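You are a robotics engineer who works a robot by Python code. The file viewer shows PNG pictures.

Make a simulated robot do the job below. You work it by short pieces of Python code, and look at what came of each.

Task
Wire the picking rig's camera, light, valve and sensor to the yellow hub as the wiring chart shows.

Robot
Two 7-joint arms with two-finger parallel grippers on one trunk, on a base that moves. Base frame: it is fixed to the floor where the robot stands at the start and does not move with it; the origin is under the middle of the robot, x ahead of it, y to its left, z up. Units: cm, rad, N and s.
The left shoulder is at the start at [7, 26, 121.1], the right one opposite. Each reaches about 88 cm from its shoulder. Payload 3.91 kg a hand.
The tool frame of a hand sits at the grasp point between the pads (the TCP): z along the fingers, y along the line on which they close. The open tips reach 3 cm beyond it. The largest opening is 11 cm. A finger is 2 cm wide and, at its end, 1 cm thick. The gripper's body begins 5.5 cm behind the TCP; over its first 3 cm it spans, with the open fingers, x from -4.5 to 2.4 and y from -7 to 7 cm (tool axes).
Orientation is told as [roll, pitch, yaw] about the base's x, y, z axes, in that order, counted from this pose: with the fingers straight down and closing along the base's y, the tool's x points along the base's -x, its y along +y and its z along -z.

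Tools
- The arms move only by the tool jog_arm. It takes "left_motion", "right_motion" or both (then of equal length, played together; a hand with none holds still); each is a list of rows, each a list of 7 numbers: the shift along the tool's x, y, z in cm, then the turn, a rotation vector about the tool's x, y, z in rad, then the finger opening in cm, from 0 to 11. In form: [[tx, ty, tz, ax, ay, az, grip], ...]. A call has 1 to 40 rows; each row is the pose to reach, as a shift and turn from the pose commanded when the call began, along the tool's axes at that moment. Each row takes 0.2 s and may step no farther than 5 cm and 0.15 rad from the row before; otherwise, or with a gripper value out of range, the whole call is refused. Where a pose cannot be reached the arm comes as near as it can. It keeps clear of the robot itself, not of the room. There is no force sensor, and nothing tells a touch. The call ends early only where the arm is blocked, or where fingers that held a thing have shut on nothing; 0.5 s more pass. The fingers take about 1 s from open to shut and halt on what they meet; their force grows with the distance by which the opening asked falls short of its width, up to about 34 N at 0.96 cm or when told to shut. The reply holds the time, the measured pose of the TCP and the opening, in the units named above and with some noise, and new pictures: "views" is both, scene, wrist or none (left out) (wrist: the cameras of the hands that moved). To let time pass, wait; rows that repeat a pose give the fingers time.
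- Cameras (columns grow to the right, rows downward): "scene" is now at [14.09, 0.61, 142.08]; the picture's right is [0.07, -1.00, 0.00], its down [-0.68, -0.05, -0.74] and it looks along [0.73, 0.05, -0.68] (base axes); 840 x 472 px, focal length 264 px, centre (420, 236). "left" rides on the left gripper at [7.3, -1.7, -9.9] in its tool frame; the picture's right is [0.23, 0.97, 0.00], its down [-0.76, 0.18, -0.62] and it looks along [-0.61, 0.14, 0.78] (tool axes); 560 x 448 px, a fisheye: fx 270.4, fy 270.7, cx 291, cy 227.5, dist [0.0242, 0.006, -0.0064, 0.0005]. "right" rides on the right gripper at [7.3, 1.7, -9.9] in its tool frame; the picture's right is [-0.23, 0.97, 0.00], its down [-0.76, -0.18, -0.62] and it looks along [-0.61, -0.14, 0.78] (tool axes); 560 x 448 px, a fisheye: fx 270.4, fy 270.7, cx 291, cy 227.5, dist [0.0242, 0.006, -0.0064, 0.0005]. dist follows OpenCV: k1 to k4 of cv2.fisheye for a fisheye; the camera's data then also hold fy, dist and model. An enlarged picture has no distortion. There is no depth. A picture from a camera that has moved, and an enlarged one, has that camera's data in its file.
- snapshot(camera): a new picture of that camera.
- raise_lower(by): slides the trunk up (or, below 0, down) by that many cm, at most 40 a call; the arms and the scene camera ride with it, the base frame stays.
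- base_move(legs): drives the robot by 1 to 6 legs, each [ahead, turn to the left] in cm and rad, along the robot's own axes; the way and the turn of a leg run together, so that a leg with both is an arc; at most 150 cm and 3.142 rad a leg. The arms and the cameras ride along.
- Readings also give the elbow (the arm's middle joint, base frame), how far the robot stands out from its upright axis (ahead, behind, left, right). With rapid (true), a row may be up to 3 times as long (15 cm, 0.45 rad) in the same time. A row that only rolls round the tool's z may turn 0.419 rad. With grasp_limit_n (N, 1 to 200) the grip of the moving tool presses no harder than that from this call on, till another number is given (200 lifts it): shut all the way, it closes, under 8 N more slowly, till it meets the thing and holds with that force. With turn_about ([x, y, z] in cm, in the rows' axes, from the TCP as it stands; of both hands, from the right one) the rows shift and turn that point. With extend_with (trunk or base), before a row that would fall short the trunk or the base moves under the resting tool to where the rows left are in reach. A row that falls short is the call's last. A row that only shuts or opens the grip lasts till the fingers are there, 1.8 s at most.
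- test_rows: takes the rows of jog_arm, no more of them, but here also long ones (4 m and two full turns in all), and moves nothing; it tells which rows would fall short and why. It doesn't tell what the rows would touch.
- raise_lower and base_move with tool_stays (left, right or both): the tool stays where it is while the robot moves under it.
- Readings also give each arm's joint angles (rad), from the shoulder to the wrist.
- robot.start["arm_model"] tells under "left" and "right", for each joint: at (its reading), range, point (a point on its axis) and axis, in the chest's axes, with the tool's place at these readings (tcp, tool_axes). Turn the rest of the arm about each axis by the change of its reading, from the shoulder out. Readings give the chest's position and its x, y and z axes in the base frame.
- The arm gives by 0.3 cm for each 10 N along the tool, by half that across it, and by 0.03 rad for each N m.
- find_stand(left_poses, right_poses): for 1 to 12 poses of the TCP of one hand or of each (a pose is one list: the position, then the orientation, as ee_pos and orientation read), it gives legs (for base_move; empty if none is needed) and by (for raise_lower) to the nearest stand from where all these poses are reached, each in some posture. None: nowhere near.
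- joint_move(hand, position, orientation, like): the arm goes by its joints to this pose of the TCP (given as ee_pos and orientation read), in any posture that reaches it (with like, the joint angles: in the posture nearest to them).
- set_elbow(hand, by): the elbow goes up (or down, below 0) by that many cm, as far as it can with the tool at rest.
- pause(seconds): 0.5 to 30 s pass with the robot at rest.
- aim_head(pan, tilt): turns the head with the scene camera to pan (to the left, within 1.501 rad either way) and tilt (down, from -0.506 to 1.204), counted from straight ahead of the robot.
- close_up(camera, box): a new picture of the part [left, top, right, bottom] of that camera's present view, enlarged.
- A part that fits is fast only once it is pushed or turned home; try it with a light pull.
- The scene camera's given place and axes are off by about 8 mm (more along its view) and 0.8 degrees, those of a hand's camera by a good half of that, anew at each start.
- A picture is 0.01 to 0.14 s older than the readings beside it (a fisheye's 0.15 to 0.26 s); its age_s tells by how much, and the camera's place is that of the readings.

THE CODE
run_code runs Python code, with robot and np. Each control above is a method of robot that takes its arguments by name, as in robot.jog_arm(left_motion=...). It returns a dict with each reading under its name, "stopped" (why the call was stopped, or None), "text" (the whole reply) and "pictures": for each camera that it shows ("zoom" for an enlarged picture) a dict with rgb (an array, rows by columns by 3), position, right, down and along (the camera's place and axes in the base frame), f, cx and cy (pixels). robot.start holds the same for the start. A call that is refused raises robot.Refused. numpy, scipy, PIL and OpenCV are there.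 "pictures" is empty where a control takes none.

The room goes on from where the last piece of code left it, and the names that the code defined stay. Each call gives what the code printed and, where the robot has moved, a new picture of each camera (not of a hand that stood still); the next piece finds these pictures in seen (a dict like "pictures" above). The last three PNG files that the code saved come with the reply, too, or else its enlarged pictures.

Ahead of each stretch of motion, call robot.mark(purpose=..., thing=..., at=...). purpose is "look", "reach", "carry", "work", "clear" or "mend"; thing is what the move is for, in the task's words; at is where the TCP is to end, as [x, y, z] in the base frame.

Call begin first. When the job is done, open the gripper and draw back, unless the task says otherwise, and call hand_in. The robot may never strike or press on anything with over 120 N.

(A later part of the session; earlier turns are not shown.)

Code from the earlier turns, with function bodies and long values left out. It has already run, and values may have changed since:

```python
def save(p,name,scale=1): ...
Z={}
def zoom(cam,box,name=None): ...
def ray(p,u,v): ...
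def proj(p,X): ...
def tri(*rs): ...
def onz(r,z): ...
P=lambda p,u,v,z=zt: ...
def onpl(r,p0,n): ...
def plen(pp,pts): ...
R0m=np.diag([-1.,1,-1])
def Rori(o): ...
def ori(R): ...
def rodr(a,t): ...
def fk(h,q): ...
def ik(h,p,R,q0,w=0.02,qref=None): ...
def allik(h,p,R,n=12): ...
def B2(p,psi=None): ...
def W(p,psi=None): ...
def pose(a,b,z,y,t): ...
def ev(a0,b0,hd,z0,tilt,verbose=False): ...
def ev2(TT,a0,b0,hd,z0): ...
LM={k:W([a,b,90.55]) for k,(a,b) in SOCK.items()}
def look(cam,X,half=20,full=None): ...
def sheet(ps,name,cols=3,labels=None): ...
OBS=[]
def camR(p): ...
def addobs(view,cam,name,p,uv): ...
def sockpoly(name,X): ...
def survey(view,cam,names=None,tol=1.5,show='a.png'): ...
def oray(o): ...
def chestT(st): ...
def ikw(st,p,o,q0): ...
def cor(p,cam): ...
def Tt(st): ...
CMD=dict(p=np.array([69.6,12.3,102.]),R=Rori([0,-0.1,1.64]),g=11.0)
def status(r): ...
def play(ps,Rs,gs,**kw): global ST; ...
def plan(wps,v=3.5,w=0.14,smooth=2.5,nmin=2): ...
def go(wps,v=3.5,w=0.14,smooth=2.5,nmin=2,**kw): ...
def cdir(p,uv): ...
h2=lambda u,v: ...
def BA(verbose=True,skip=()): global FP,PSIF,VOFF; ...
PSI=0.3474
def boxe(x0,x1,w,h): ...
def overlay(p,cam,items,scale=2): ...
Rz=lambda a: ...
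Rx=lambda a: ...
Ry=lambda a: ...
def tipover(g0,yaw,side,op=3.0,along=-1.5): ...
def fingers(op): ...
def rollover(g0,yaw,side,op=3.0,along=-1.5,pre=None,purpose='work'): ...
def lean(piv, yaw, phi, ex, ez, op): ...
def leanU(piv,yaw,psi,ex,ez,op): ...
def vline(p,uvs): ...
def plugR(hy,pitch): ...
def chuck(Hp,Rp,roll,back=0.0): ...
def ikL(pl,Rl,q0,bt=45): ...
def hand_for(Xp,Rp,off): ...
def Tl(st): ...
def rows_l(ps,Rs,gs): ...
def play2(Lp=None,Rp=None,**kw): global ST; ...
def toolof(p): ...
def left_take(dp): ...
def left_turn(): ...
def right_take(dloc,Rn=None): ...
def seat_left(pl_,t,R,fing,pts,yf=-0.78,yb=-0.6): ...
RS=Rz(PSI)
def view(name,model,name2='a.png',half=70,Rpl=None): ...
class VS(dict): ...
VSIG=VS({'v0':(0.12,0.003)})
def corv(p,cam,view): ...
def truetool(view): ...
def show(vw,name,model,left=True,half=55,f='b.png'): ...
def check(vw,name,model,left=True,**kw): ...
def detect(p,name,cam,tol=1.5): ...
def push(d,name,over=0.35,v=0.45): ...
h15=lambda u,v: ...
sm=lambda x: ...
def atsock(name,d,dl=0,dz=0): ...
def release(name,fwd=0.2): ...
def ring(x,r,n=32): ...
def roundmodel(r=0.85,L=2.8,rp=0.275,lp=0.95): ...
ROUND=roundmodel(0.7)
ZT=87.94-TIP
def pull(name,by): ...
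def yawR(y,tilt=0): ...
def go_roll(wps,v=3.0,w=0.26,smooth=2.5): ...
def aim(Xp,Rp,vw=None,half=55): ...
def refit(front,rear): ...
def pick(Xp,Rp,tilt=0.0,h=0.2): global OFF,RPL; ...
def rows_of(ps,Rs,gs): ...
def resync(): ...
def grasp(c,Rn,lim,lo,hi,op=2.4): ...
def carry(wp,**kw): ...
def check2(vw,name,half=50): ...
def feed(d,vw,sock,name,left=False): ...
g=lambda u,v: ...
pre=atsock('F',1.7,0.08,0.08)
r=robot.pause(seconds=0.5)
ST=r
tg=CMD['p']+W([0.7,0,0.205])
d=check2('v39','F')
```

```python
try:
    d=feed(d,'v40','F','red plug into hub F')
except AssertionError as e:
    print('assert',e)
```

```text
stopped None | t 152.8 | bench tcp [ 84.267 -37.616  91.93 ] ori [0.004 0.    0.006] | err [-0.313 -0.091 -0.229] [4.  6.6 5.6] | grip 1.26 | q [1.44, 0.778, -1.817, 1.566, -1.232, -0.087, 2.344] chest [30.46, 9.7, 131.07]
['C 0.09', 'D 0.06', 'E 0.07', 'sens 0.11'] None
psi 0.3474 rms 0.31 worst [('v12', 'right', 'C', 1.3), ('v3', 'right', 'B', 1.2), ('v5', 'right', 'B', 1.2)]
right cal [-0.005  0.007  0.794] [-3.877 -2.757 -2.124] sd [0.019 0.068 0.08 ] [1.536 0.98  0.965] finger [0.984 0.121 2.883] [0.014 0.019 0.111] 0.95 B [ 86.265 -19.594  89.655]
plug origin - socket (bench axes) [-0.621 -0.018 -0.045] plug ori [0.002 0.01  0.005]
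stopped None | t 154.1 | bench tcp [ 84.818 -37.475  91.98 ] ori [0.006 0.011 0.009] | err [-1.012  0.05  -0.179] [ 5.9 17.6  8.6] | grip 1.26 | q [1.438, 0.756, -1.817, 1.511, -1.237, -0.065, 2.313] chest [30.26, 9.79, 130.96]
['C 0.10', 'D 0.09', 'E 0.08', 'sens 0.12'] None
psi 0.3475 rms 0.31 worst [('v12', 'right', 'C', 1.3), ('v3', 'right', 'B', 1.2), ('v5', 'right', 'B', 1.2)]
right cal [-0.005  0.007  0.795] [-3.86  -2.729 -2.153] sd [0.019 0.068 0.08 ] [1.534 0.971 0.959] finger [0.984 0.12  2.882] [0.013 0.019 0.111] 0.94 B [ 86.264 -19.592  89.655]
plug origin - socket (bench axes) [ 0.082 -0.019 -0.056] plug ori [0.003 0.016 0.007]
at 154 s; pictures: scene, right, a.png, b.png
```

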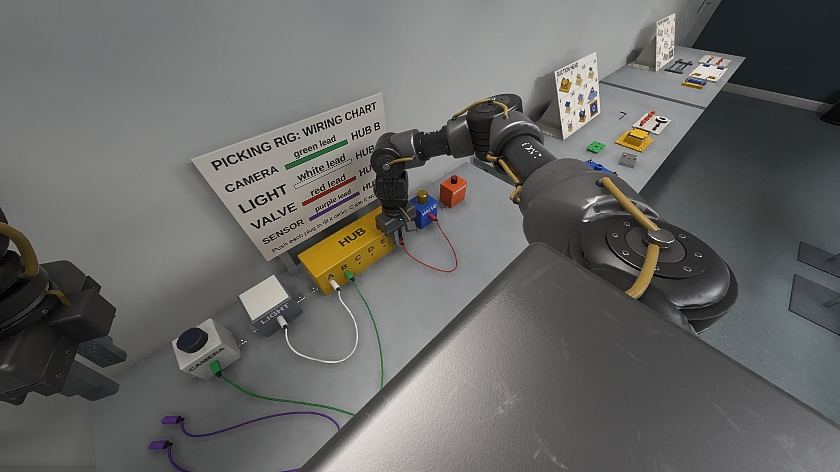

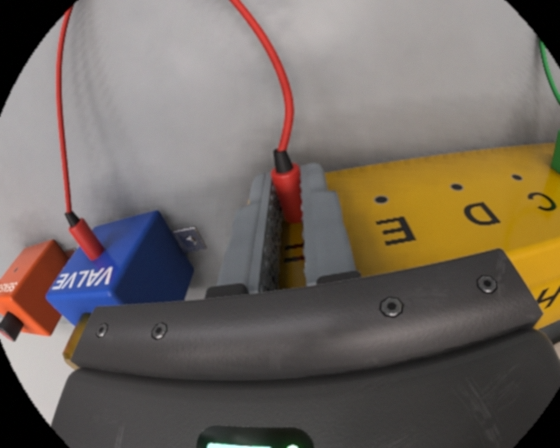

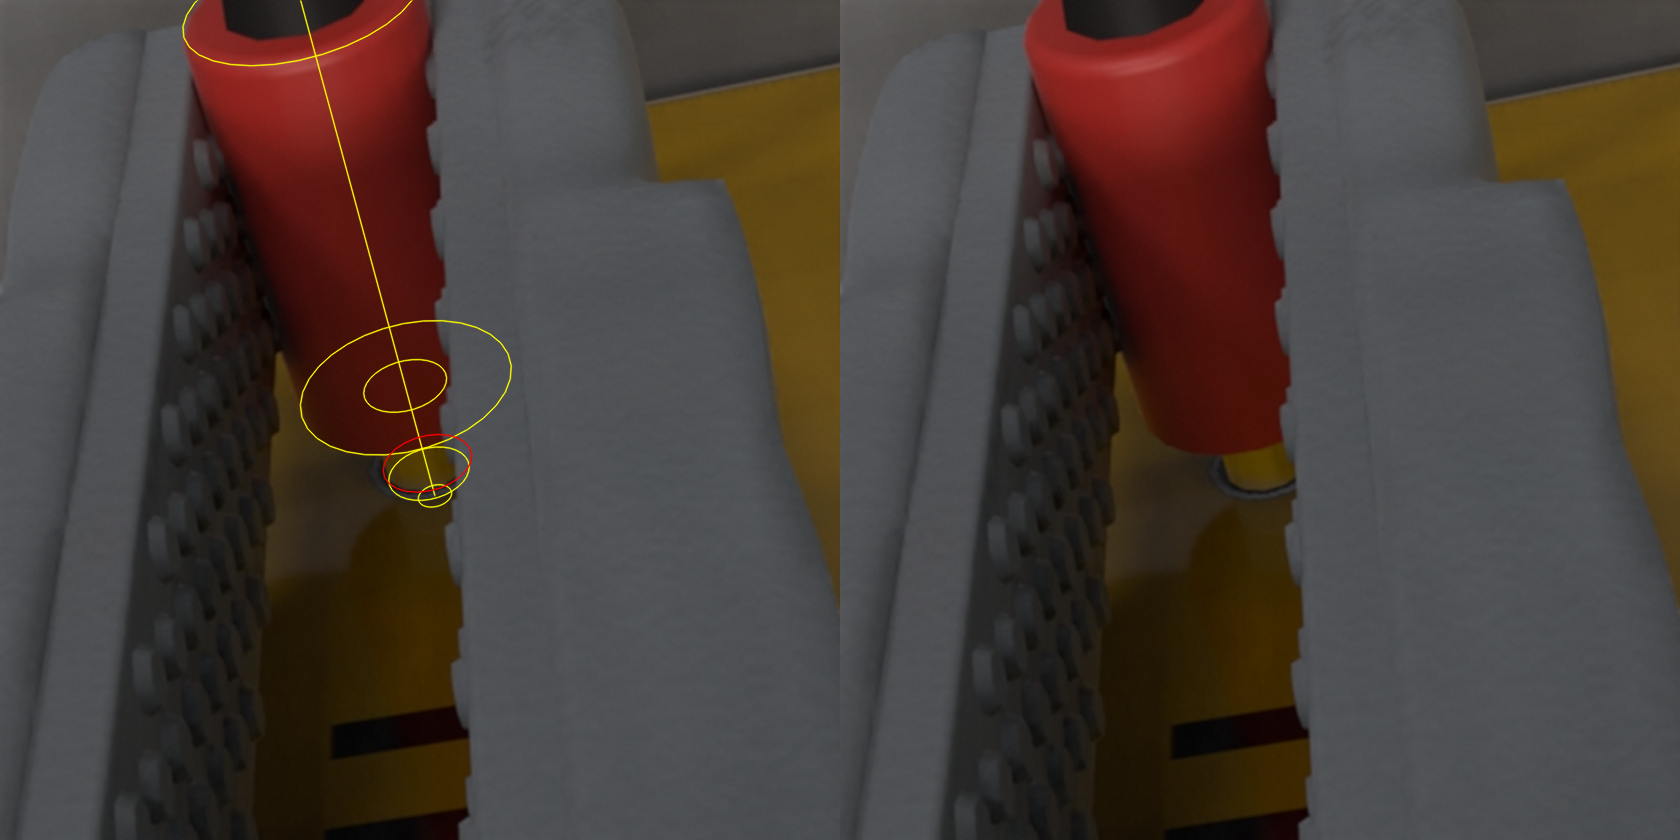

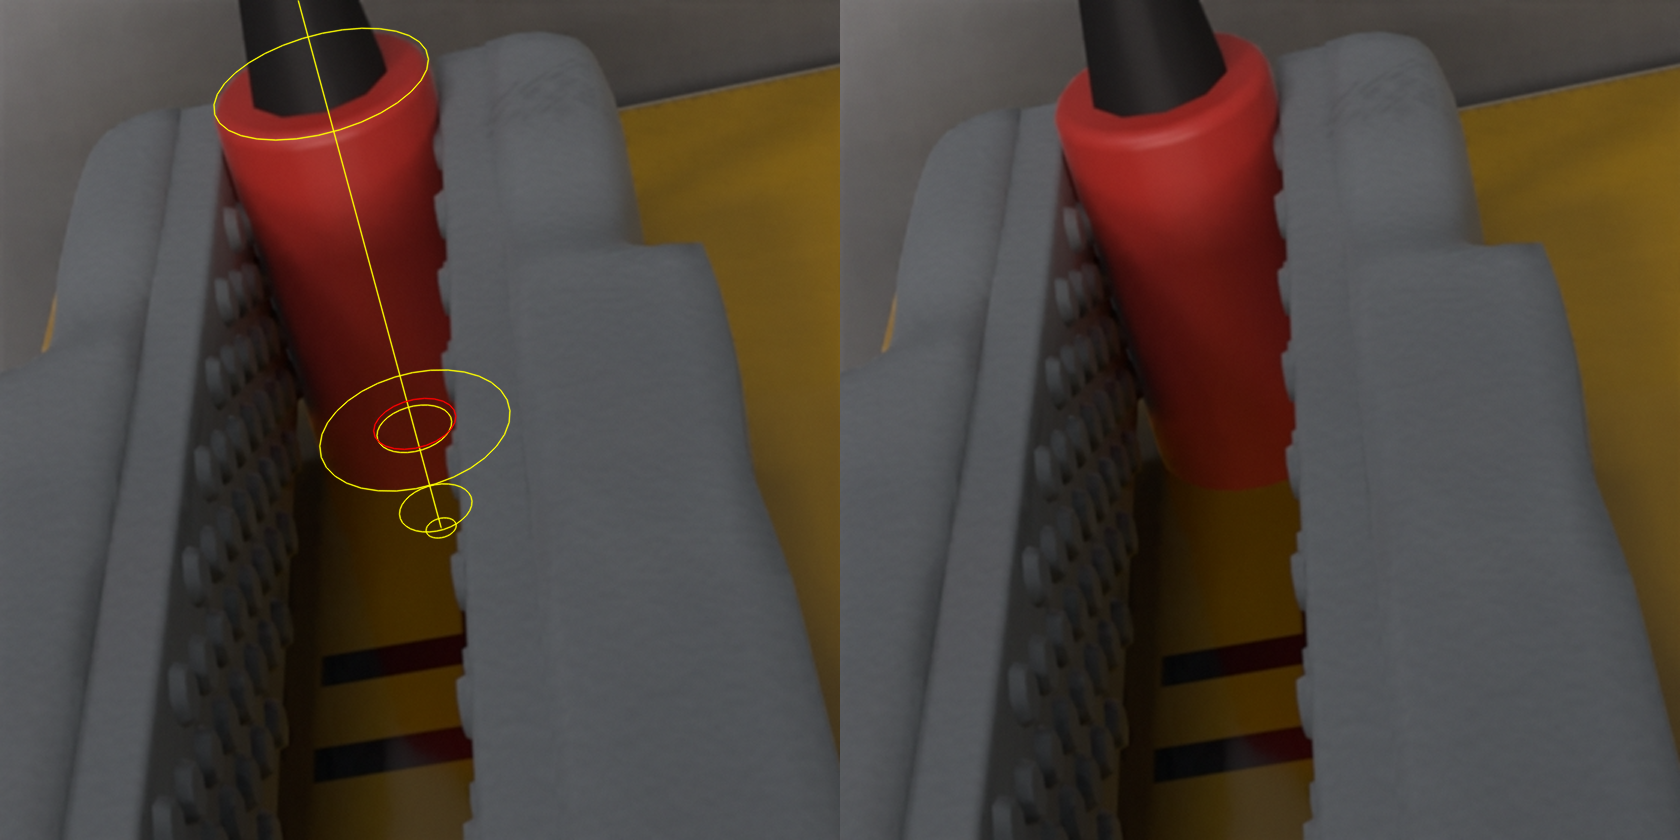

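```python
pull('red plug in hub F',1.08)
VSIG['v41']=(0.12,0.006);d2=check('v41','F',ROUND,half=55,left=False)
```

```text
stopped None | t 155.1 | bench tcp [ 84.787 -37.475  91.95 ] ori [ 0.004 -0.006  0.006] | err [ 0.036  0.051 -0.209] [4.  0.6 5.6] | grip 1.26 | q [1.456, 0.773, -1.841, 1.557, -1.21, -0.08, 2.342] chest [30.63, 9.83, 131.11]
['C 0.11', 'D 0.10', 'E 0.10', 'sens 0.11'] None
psi 0.3475 rms 0.31 worst [('v12', 'right', 'C', 1.3), ('v3', 'right', 'B', 1.2), ('v5', 'right', 'B', 1.2)]
right cal [-0.005  0.007  0.797] [-3.844 -2.717 -2.219] sd [0.018 0.068 0.079] [1.532 0.963 0.954] finger [0.984 0.12  2.882] [0.013 0.019 0.111] 0.93 B [ 86.264 -19.589  89.656]
plug origin - socket (bench axes) [ 0.088 -0.014 -0.062] plug ori [0.003 0.002 0.006]
at 155 s; pictures: scene, left, b.png
```

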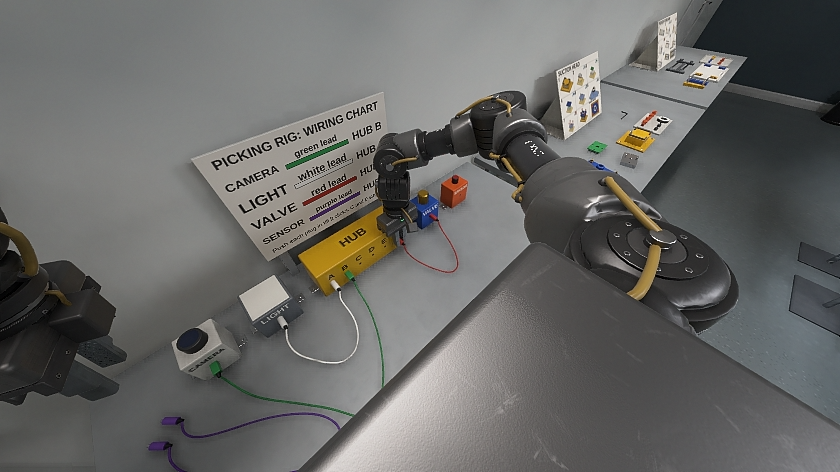

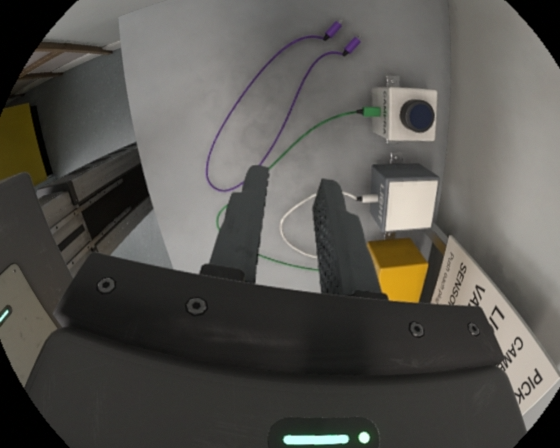

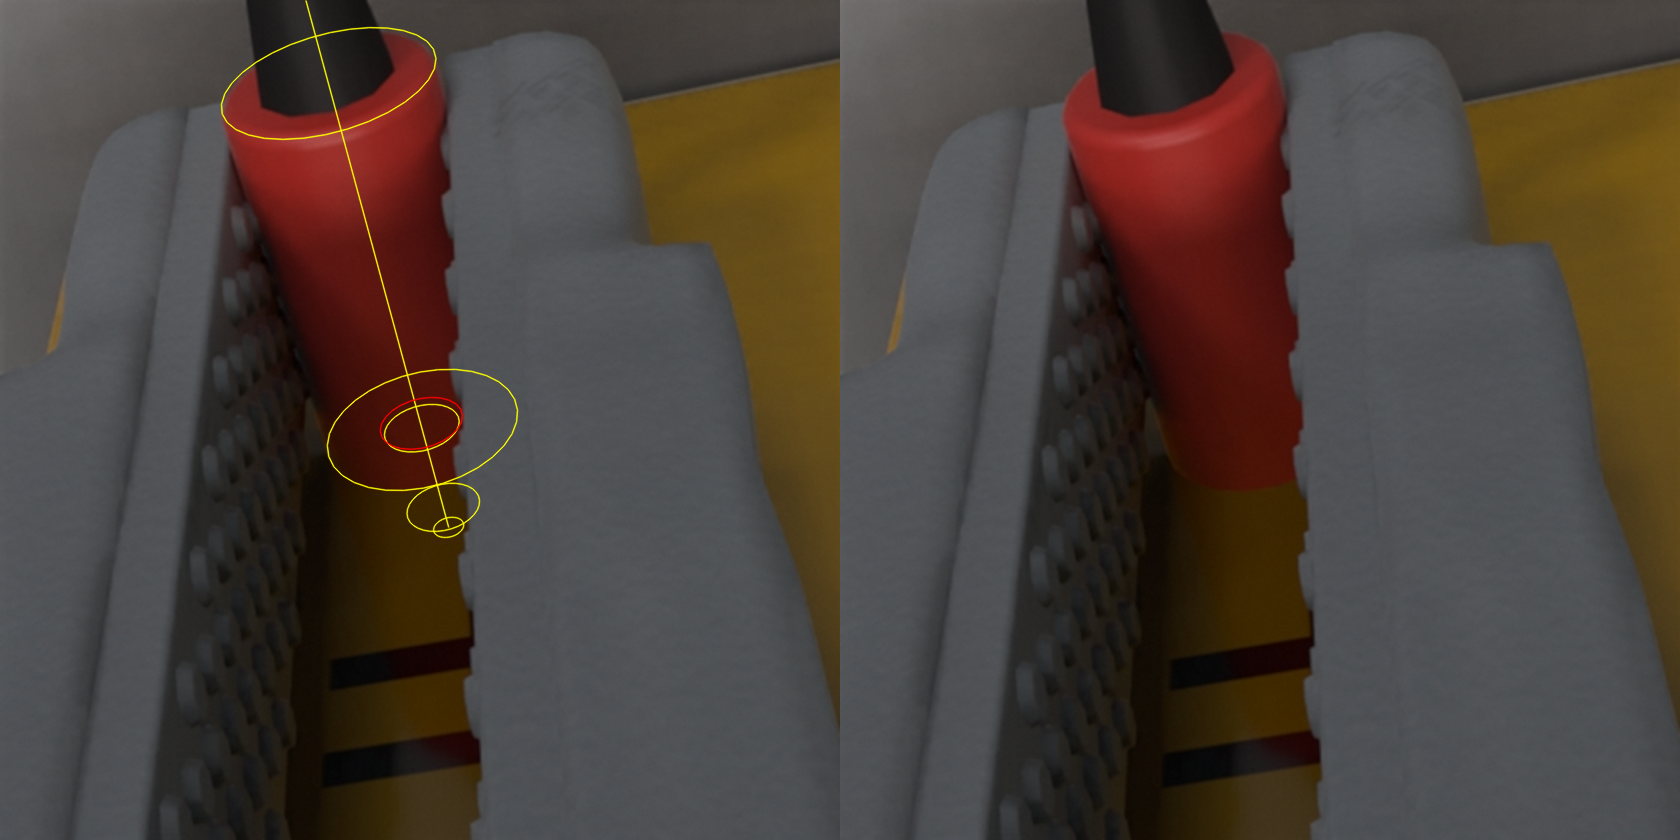

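```python
print(robot.start['text'][:1500]);print(ST['text'])
p=robot.close_up(camera='left',box=[0,40,260,300])['pictures']['zoom']
from PIL import Image
Image.fromarray(p['rgb']).save('a.png');Z['leg']=p;print(p['rgb'].shape,B2(p['position']))
```

```text
time_s: 0.0
left_ee_pos: [58.72, 22.88, 113.11]
left_orientation: [-0.001, -0.001, -0.001]
left_gripper_width: 11.02
left_joint angles: [2.131, 0.365, -2.004, 1.395, -1.459, 0.548, 2.517]
left_elbow: [38.76, 36.93, 139.35]
right_ee_pos: [35.73, -14.96, 119.6]
right_orientation: [0.001, -0.002, 0.001]
right_gripper_width: 10.97
right_joint angles: [2.393, 0.459, -1.635, 2.26, -1.288, 0.75, -2.824]
right_elbow: [31.33, -39.92, 146.76]
trunk travel left (down, up): [-72.1, 21.9]
robot x, y, heading: [0.08, -0.33, 0.001]
stands out: [63.8, 28.4, 45.0, 46.2]
chest position: [0.02, 0.05, 121.18]
chest axes: [[1.0, 0.0, -0.0002], [0.0, 1.0, 0.0], [0.0002, 0.0, 1.0]]
head pan, tilt: [0.068, 0.744]
time_s: 155.1
left_ee_pos: [63.28, 36.44, 121.97]
left_orientation: [-0.031, 0.172, -1.519]
left_gripper_width: 2.59
left_joint angles: [2.564, 0.127, -2.243, 2.203, -0.817, 0.592, 1.602]
left_elbow: [48.86, 46.5, 161.86]
right_ee_pos: [92.48, -6.37, 91.95]
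right_orientation: [0.004, -0.006, 0.353]
right_gripper_width: 1.26
right_joint angles: [1.456, 0.773, -1.841, 1.557, -1.21, -0.08, 2.342]
right_elbow: [81.5, -25.57, 126.97]
right joints allow a turn about the tool's z of: [0.698, -5.585]
trunk travel left (down, up): [-82.1, 11.9]
robot x, y, heading: [30.74, 9.35, 0.344]
stands out: [59.0, 28.4, 36.5, 58.1]
chest position: [30.63, 9.83, 131.11]
chest axes: [[0.9414, 0.3373, -0.0013], [-0.3373, 0.9414, 0.0002], [0.0013, 0.0002, 1.0]]
head pan, tilt: [-0.75, 0.85]
(560, 560, 3) [ 72.171  18.356 132.9  ]
at 155 s; pictures: a.png
```

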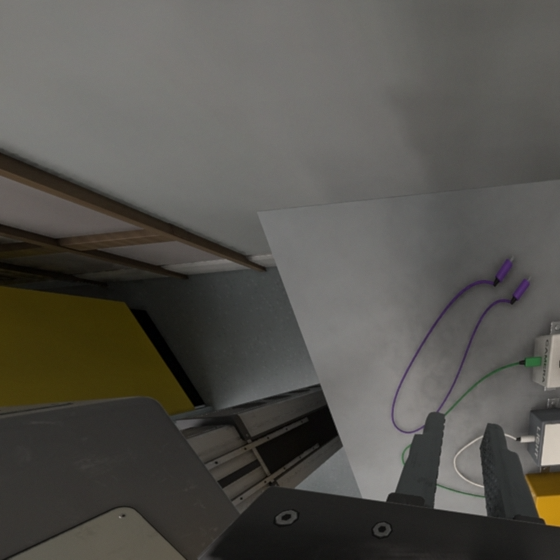

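```python
P0=robot.start['pictures'];print(P0.keys())
im=np.concatenate([P0['left']['rgb'],P0['right']['rgb']],1)
Image.fromarray(im).resize((1680,672),Image.LANCZOS).save('a.png')
Image.fromarray(P0['scene']['rgb']).resize((1680,944),Image.LANCZOS).save('b.png')
```

```text
dict_keys(['scene', 'right', 'left'])
at 155 s; pictures: a.png, b.png
```

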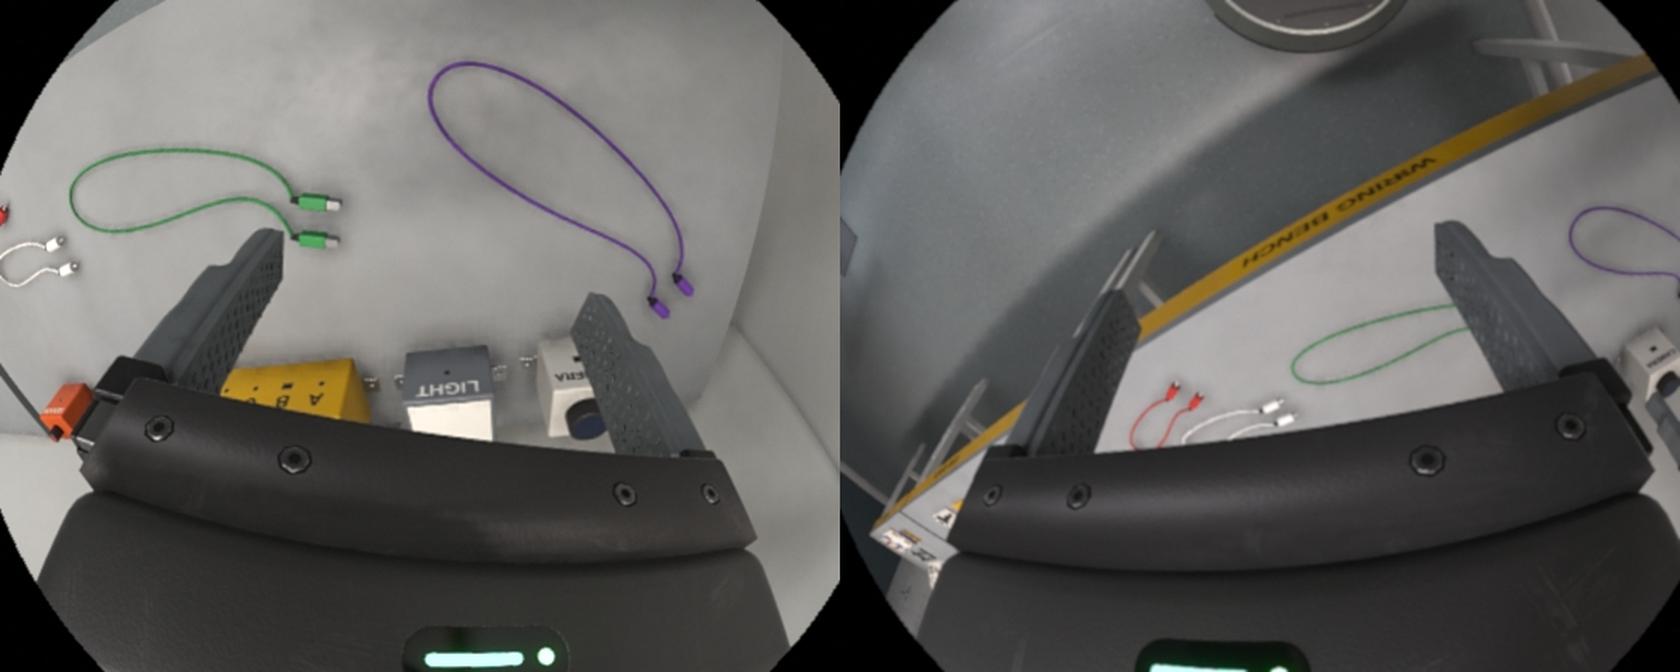

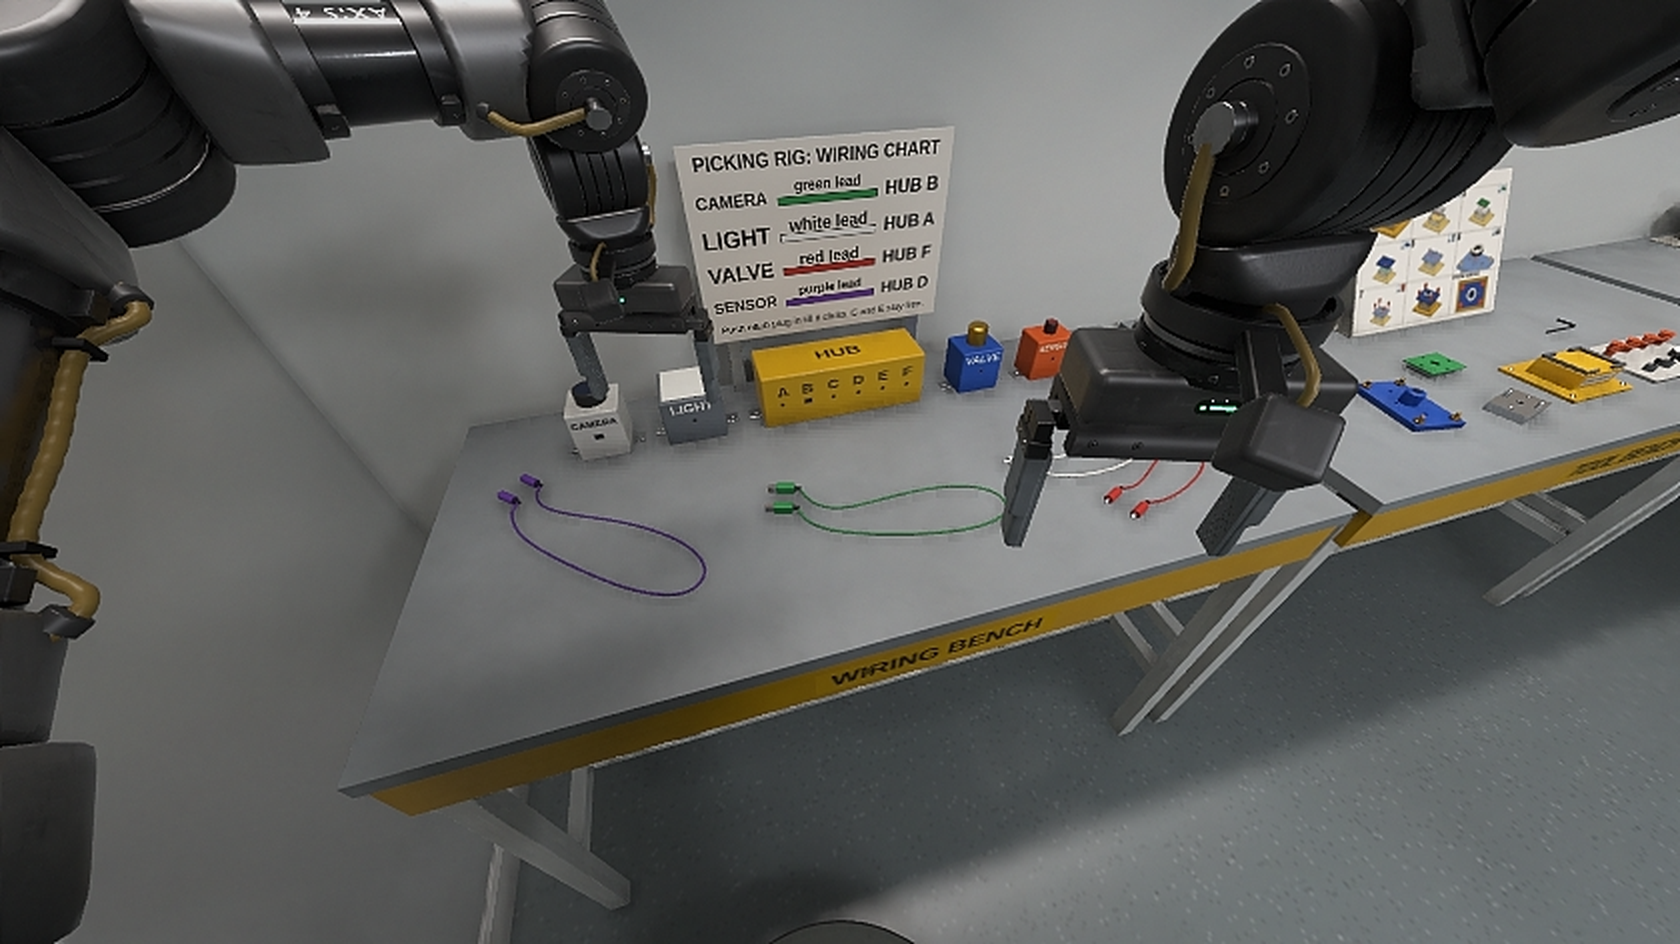

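```python
p=Z['leg'];o=B2(p['position'])
def dirof(u,v):
    d_=np.array(p['along'])+np.array(p['right'])*(u-p['cx'])/p['f']+np.array(p['down'])*(v-p['cy'])/p['f'];return B2(d_)
for nm,uv in dict(left_rear=(270,395),left_front=(260,418),railL=(270,432),railR=(290,462),right_front=(305,478)).items():
    d_=dirof(*uv);s=d_[1]/d_[0];print(nm,round(s,3),'a at b=-1.67:',o[0]-(o[1]+1.67)/s,' b at a=22',o[1]-(o[0]-22)*s)
p2=robot.close_up(camera='left',box=[20,120,200,300])['pictures']['zoom'];Image.fromarray(p2['rgb']).resize((1120,1120)).save('a.png')
```

```text
left_rear 0.163 a at b=-1.67: -50.638018771134796  b at a=22 10.174677505038733
left_front 0.25 a at b=-1.67: -8.076753133638945  b at a=22 5.83564757556749
railL 0.327 a at b=-1.67: 11.0183076913602  b at a=22 1.926203972238838
railR 0.517 a at b=-1.67: 33.43596118942991  b at a=22 -7.582356189174607
right_front 0.653 a at b=-1.67: 41.52438565499271  b at a=22 -14.428150255723459
at 155 s; pictures: a.png
```

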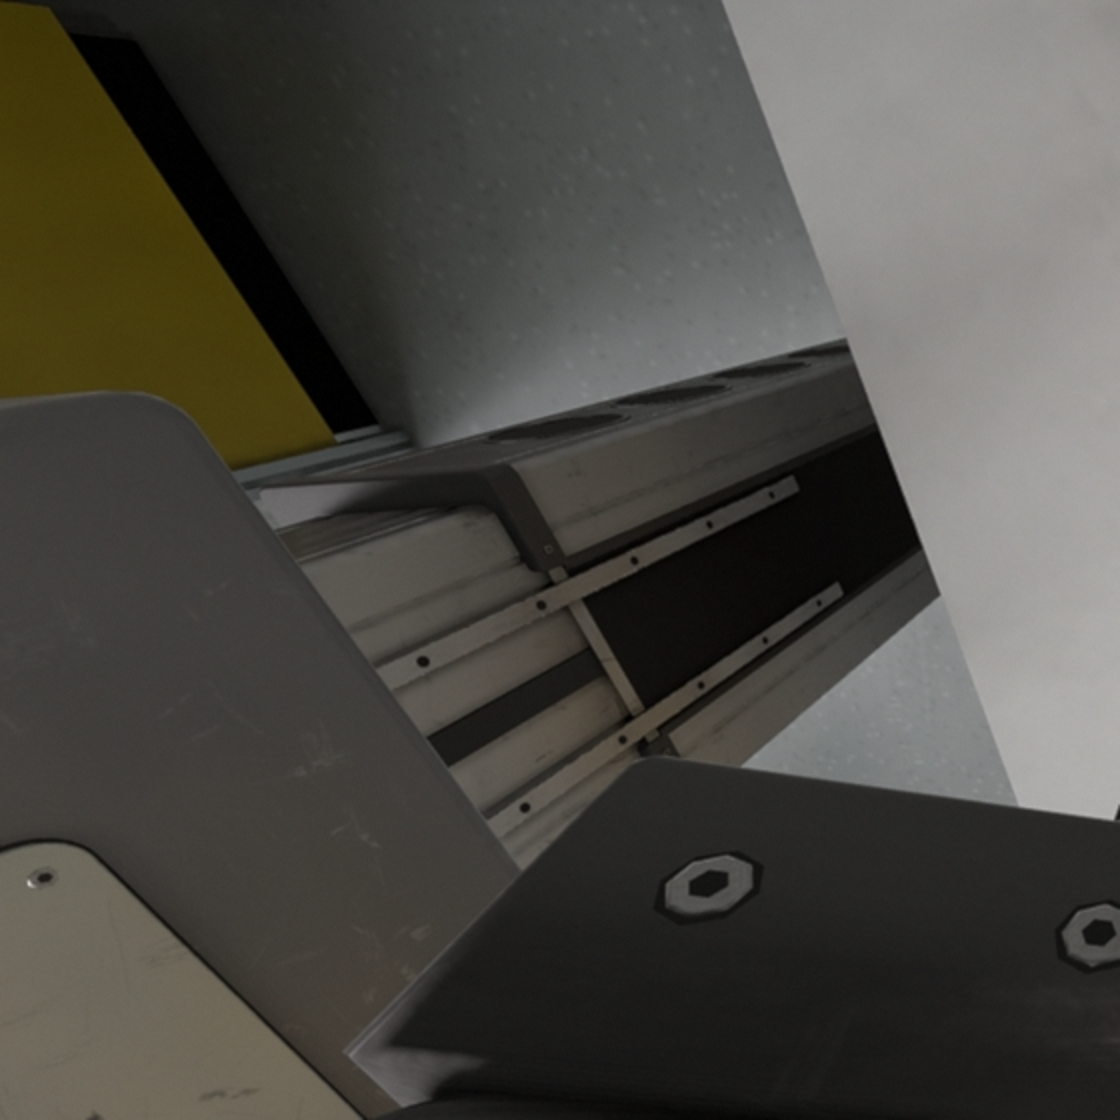

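```python
C0=np.array([32.05,-1.67,0]);TH=0.42
def pre_turn(a,b,z): return W(C0+Rz(-TH)@(np.array([a,b,z])-C0))
tgt=pre_turn(79.0,14.0,100.0);print(B2(tgt))
p0=CMD['p']+W([0.2,0,0])
wp=[(p0+W([-0.8,0,3.4]),None,3.0),(W([82.5,-34,99.5]),yawR(0.03),3.0),(tgt,yawR(0.3),3.0)]
pln=plan(wp,v=3.5,w=0.147)
ext=[(pre_turn(80.6,23.4,93),yawR(0.85-TH,0.1),3.0),(pre_turn(81.3,24.2,88.2),yawR(0.85-TH,0.1),3.0)]
r=robot.test_rows(right_motion=rows_of(pln[0]+[e[0] for e in ext],pln[1]+[e[1] for e in ext],pln[2]+[3.0,3.0]));print(r['text'])
assert r['text'].startswith('every')
p0=release('red plug in hub F',0.2)
robot.mark(purpose='reach',thing='purple plug',at=[float(x) for x in W([81.3,24.2,88.2])])
go(wp,v=3.5,w=0.147)
```

```text
[ 81.309  -6.506 100.   ]
every row is in reach
stopped None | t 156.0 | bench tcp [ 84.868 -37.632  92.   ] ori [-0.001 -0.001  0.006] | err [-0.082 -0.106 -0.159] [-1.   5.6  5.6] | grip 2.96 | q [1.459, 0.764, -1.843, 1.546, -1.222, -0.075, 2.34] chest [30.51, 9.83, 131.06]
stopped None | t 158.8 | bench tcp [81.224 -6.544 99.87 ] ori [-0.001  0.007  0.299] | err [-0.085 -0.038 -0.13 ] [-3.   6.4 -1.4] | grip 2.96 | q [1.646, 0.108, -1.874, 1.655, -1.276, 0.056, 2.812] chest [30.45, 9.84, 131.21]
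at 159 s; pictures: scene, right
```

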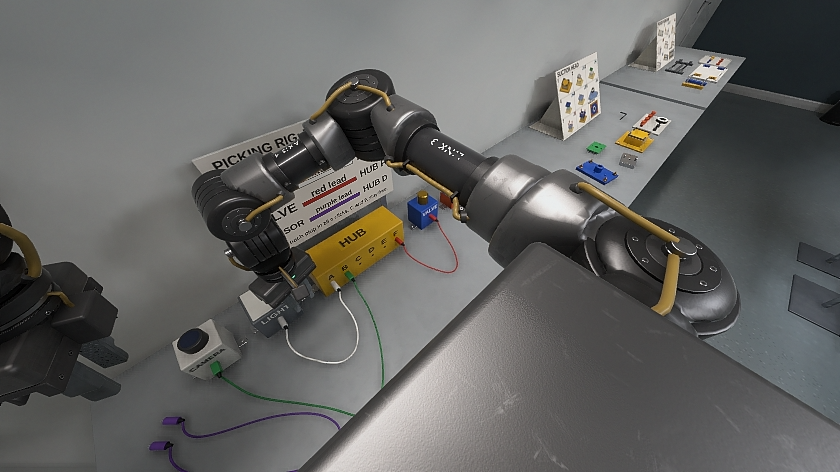

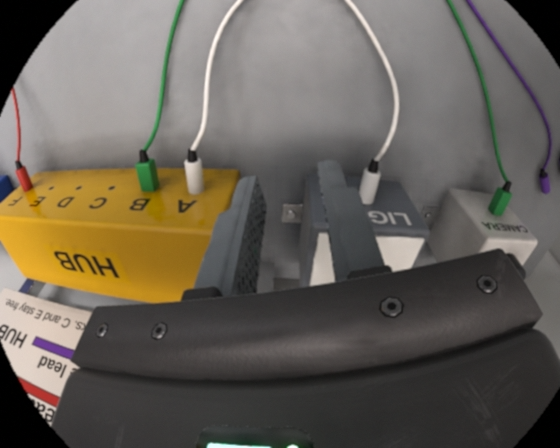

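```python
r=robot.base_move(legs=[[0,TH]]);ST=r;print(r['text'])
resync()
X2=W([82.5,25.5,ZT+0.7]);X1=W([79.5,28,ZT+0.7]);Rq=Rz(PSI+0.85)
pa=cor(look('right',(X1+X2)/2+Rq@[-1.2,0,0],60),'right');pb=cor(look('left',(X1+X2)/2+Rq@[-1.2,0,0],45),'left')
Z['pa']=pa;Z['pb']=pb
sheet([overlay(pa,'right',[(ROUND,X2,Rq,(255,255,0)),(ROUND,X1,Rq,(255,255,0))],1.5),overlay(pb,'left',[(ROUND,X2,Rq,(255,255,0)),(ROUND,X1,Rq,(255,255,0))],1.5)],'a.png')
```

```text
time_s: 160.9
left_ee_pos: [49.54, 47.3, 121.89]
left_orientation: [-0.031, 0.171, -1.105]
left_gripper_width: 2.59
left_joint angles: [2.559, 0.127, -2.243, 2.206, -0.817, 0.583, 1.606]
left_elbow: [32.33, 50.64, 161.84]
right_ee_pos: [69.76, 39.94, 99.83]
right_orientation: [0.001, 0.005, 1.067]
right_gripper_width: 2.96
right_joint angles: [1.655, 0.106, -1.888, 1.658, -1.257, 0.063, 2.808]
right_elbow: [81.8, 20.82, 133.56]
trunk travel left (down, up): [-82.3, 11.7]
robot x, y, heading: [30.75, 10.15, 0.752]
stands out: [54.1, 28.4, 36.7, 33.3]
chest position: [30.43, 9.96, 131.34]
chest axes: [[0.7266, 0.6871, -0.0001], [-0.6871, 0.7266, -0.0009], [-0.0005, 0.0007, 1.0]]
head pan, tilt: [-0.75, 0.85]
tcp [79.322 13.805 99.826] [0.    0.005 0.721]
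at 161 s; pictures: scene, right, left, a.png
```

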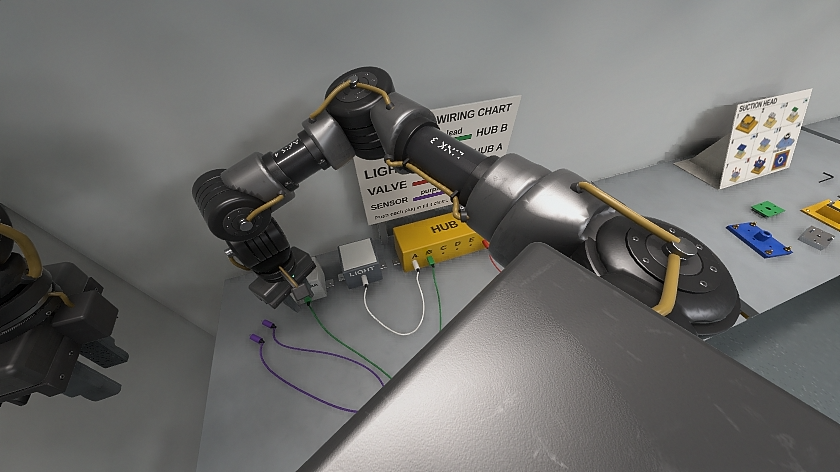

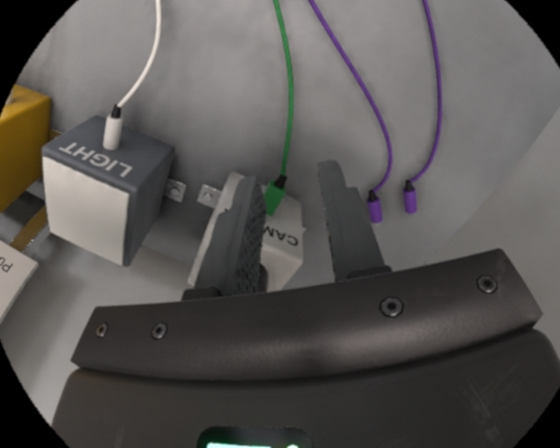

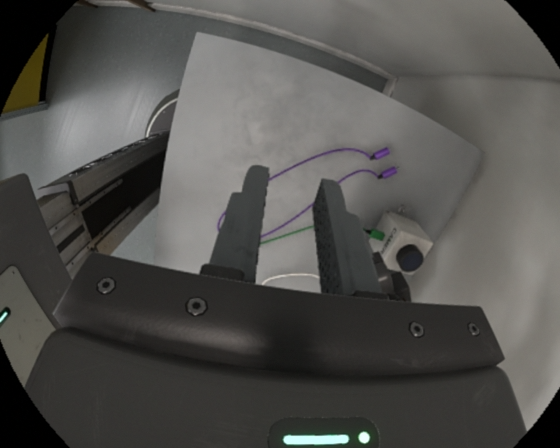

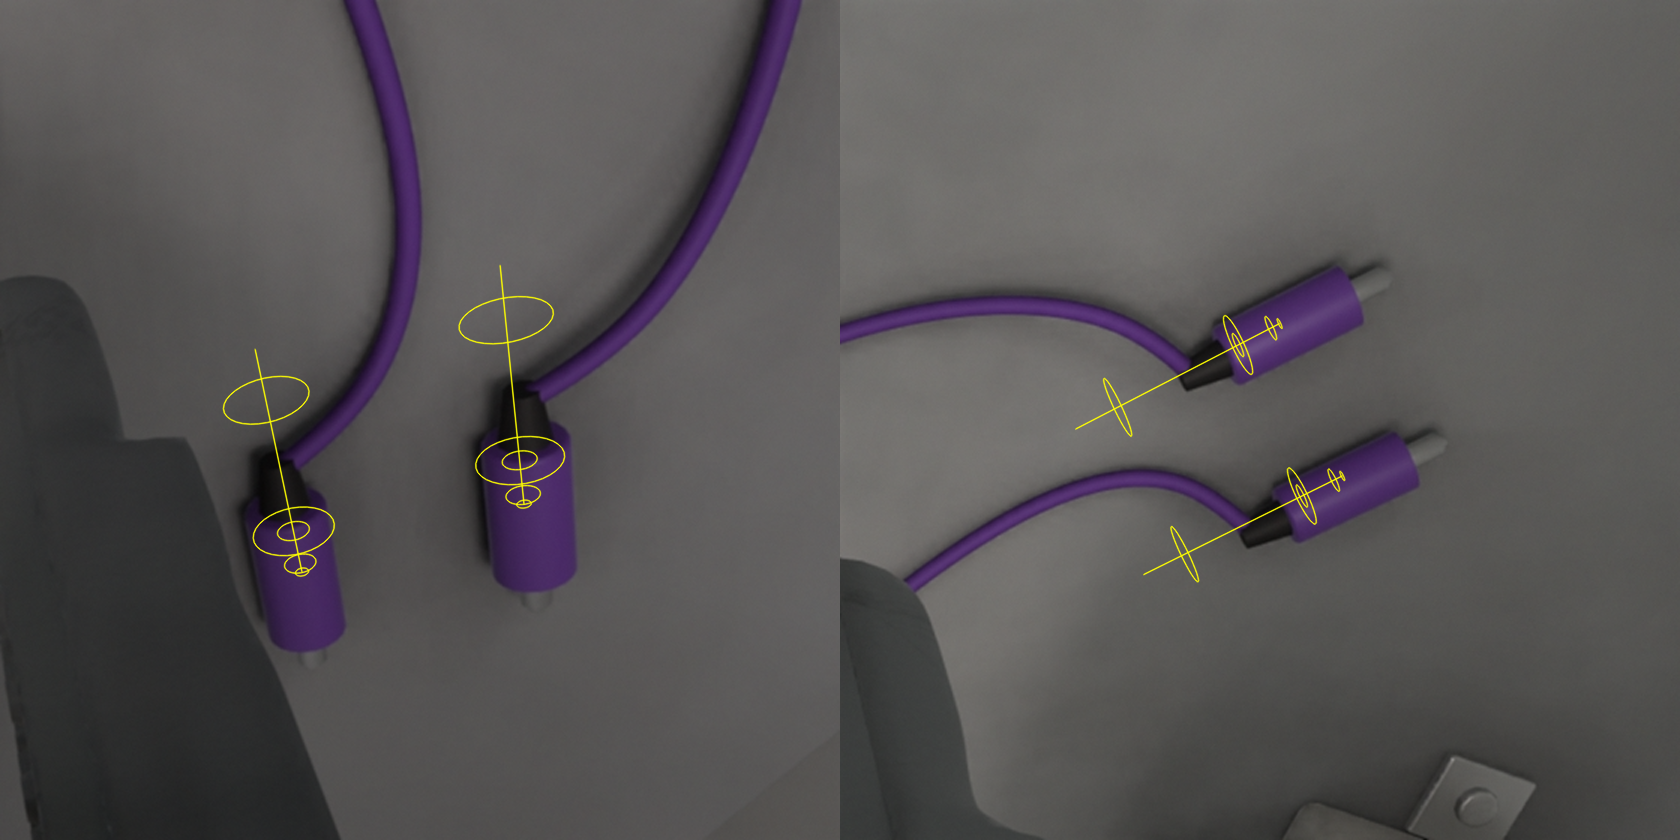

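```python
def fit15(p,front,rear):
    a=onz(ray(p,*h15(*front)),ZT+0.7);b=onz(ray(p,*h15(*rear)),ZT+0.7);y=np.arctan2(*(a-b)[[1,0]])
    print('plug',B2(a),'yaw',round(y-PSI,3),'len',np.linalg.norm(a-b).round(2));return a,y
a2,y2=fit15(pa,(308,628),(286,510));b2,yy2=fit15(pb,(568,460),(448,514))
a1,y1=fit15(pa,(535,567),(526,447));b1,yy1=fit15(pb,(512,295),(387,354))
Xc=LM['cam']+W([3,1,1])
pc=cor(look('right',Xc,75),'right');pd=cor(look('left',Xc,50),'left');Z['pc']=pc;Z['pd']=pd
def boxm(w,dp,h):
    c=[np.array([[0,-w,z],[0,w,z],[dp,w,z],[dp,-w,z],[0,-w,z]]) for z in (0,h)];return c+[np.array([[x,y,0],[x,y,h]]) for x in (0,dp) for y in (-w,w)]
X0=LM['cam'].copy();X0[2]=ZT
sheet([overlay(pc,'right',[(boxm(3.8,8,8.5),X0,Rz(PSI),(255,255,0))],1.5),overlay(pd,'left',[(boxm(3.8,8,8.5),X0,Rz(PSI),(255,255,0))],1.5)],'a.png')
```

```text
plug [84.079 27.155 85.762] yaw 0.831 len 2.76
plug [84.348 27.023 85.762] yaw 0.807 len 2.77
plug [81.036 29.881 85.762] yaw 0.834 len 2.65
plug [81.316 29.771 85.762] yaw 0.809 len 2.8
at 161 s; pictures: a.png
```

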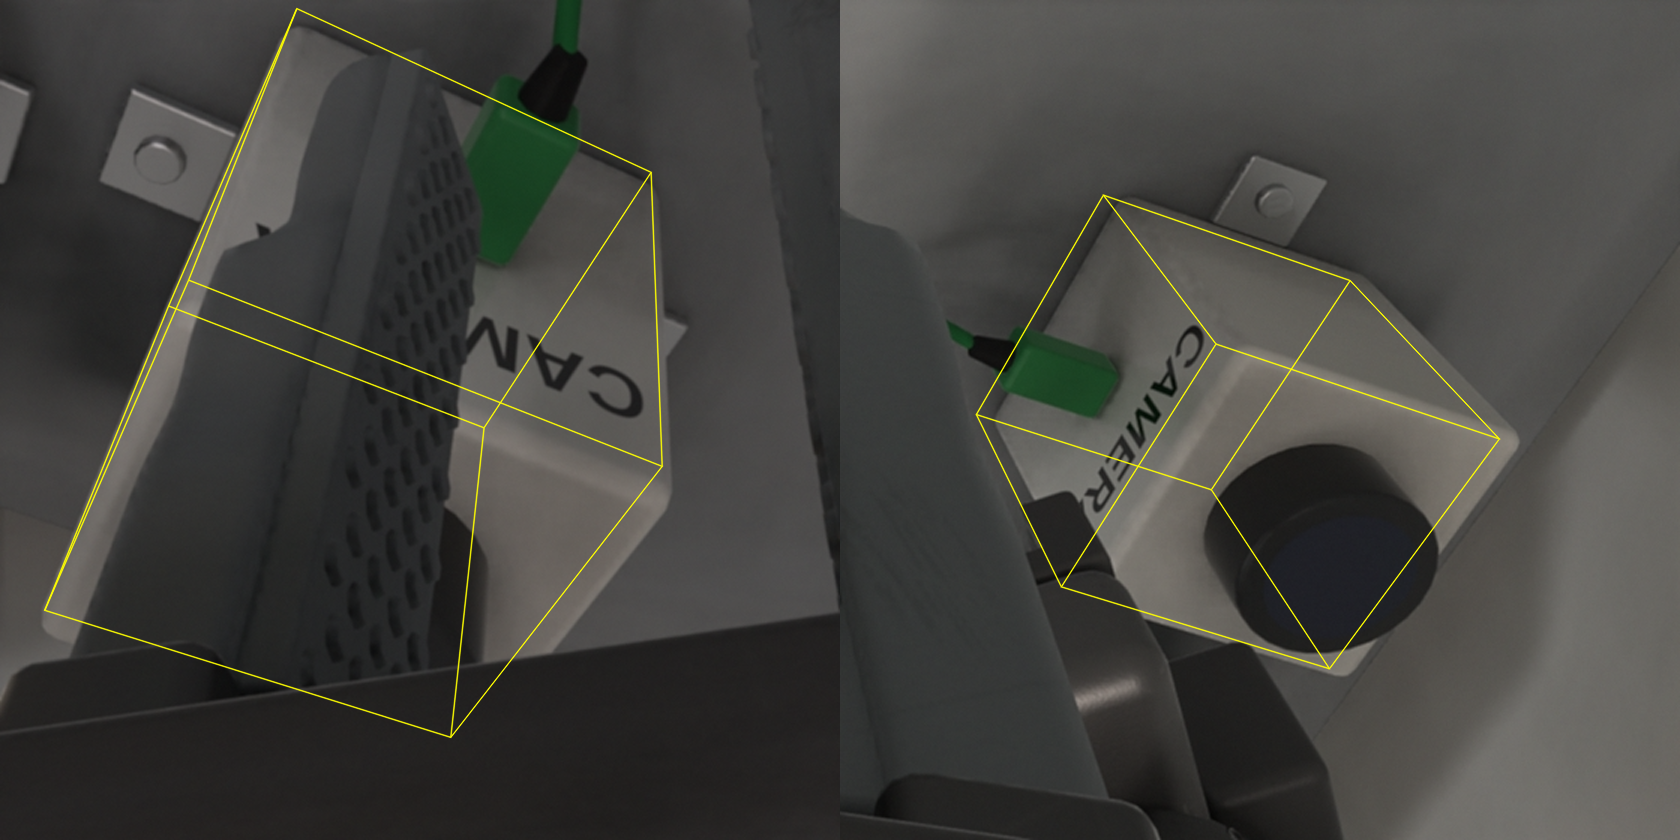

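```python
X2=a2*0.7+b2*0.3;Rq=Rz((y2+yy2)/2);TL=0.1
Rh=Rq@Ry(-TL)@R0m;c=X2+Rq@[-1.6,0,0]-Rh@[0,0,2.3];hov=c-Rh@[0,0,2.6];print(B2(c),B2(hov))
RPL_=R0m@Ry(TL);OFF_=np.array([-1.6,0,2.48]);RhD=RS@RPL_.T;print(ori(RhD)-[0,0,PSI],ori(Rh)-[0,0,PSI])
wp=[(W([80.8,23.3,96]),yawR(0.8,0.08),3.0),(hov,Rh,3.0)]
tests=wp+[(c,Rh,0),(W([78,22,96]),yawR(0.7,TL),0),(W([77,0,98]),yawR(0.3,TL),0),(W([78,-24,96]),yawR(0.0,TL),0),(W([79.5,-28.6,92.7]),yawR(0.0,TL),0),(LM['D']-RhD@OFF_,RhD,0)]
r=robot.test_rows(right_motion=rows_of([t[0] for t in tests],[t[1] for t in tests],[t[2] for t in tests]));print(r['text'])
assert r['text'].startswith('every')
robot.mark(purpose='reach',thing='purple plug',at=[float(x) for x in c])
carry(wp)
aim(X2,Rq,None,55)
```

```text
[82.91  25.779 88.05 ] [82.733 25.589 90.637]
[ 0.  -0.1  0. ] [ 0.    -0.1    0.819]
right hand would fall short: row 5, 6, 7, 8 (row 5: joint 5, 7 at its end (1 is at the shoulder); short by 13.7 cm and 0.262 rad; another posture of the arm reaches the last pose; with extend_with the robot looks for a place from which the rows are in reach)
Traceback (most recent call last):
  File "code84", line 7, in <module>
    assert r['text'].startswith('every')
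           ~~~~~~~~~~~~~~~~~~~~^^^^^^^^^
AssertionError
at 161 s; pictures: scene
```

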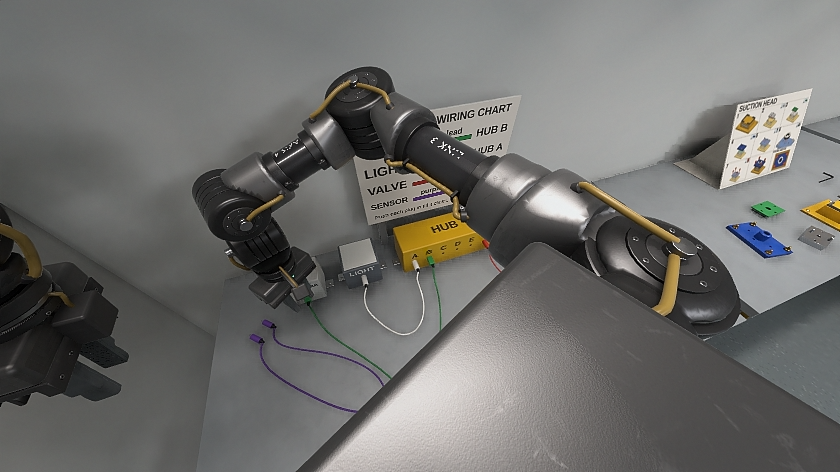

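```python
def tst(tests):
    r=robot.test_rows(right_motion=rows_of([t[0] for t in tests],[t[1] for t in tests],[t[2] for t in tests]));return r['text']
for a_,ys in [(79,(0.8,0.62,0.35,0.1)),(80,(0.8,0.7,0.45,0.15))]:
    tests=wp+[(c,Rh,0),(W([80,22,96]),yawR(ys[0],TL),0),(W([a_,0,98]),yawR(ys[1],TL),0),(W([a_,-15,98]),yawR(ys[2],TL),0),(W([a_+0.5,-26,95.5]),yawR(ys[3],TL),0),(W([81,-28.6,92.7]),yawR(0.02,TL),0),(LM['D']+W([-1.7,0,0])-RhD@OFF_,RhD,0),(LM['D']-RhD@OFF_,RhD,0)]
    print(a_,ys,tst(tests))
```

```text
79 (0.8, 0.62, 0.35, 0.1) right hand would fall short: row 6, 7 (row 6: joint 5, 7 at its end (1 is at the shoulder); short by 11.3 cm and 0.209 rad; another posture of the arm reaches the last pose; with extend_with the robot looks for a place from which the rows are in reach)
80 (0.8, 0.7, 0.45, 0.15) every row is in reach
at 161 s; pictures: scene
```

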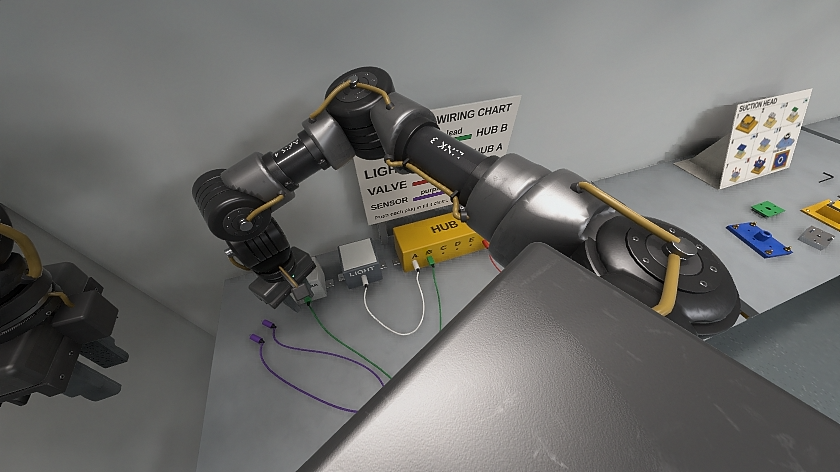

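```python
for tl in (0.0,0.05,0.1):
    Rh_=Rq@Ry(-tl)@R0m;c_=X2+Rq@[-1.6,0,0]-Rh_@[0,0,2.3]
    for ex in (0.5,1.5,2.5): print(tl,'pick+',ex,tst([wp[0],(c_-Rh_@[0,0,2.6],Rh_,3.0),(c_+Rq@[ex,0,-0.2],Rh_,0)])[:60])
    RD=yawR(0,tl);pre=LM['D']+W([-1.7,0,0])-RD@OFF_
    base=[(W([80,0,98]),yawR(0.75,tl),0),(W([80,-15,98]),yawR(0.55,tl),0),(W([80.5,-26,95.5]),yawR(0.25,tl),0),(W([81,-28.6,92.7]),yawR(0.08,tl),0),(pre,RD,0)]
    print(tl,tst(base+[(pre,yawR(-0.03*k,tl),0) for k in range(1,9)])[:140])
```

```text
0.0 pick+ 0.5 every row is in reach
0.0 pick+ 1.5 every row is in reach
0.0 pick+ 2.5 every row is in reach
0.0 every row is in reach
0.05 pick+ 0.5 every row is in reach
0.05 pick+ 1.5 every row is in reach
0.05 pick+ 2.5 every row is in reach
0.05 every row is in reach
0.1 pick+ 0.5 every row is in reach
0.1 pick+ 1.5 every row is in reach
0.1 pick+ 2.5 every row is in reach
0.1 every row is in reach
at 161 s; pictures: scene
```

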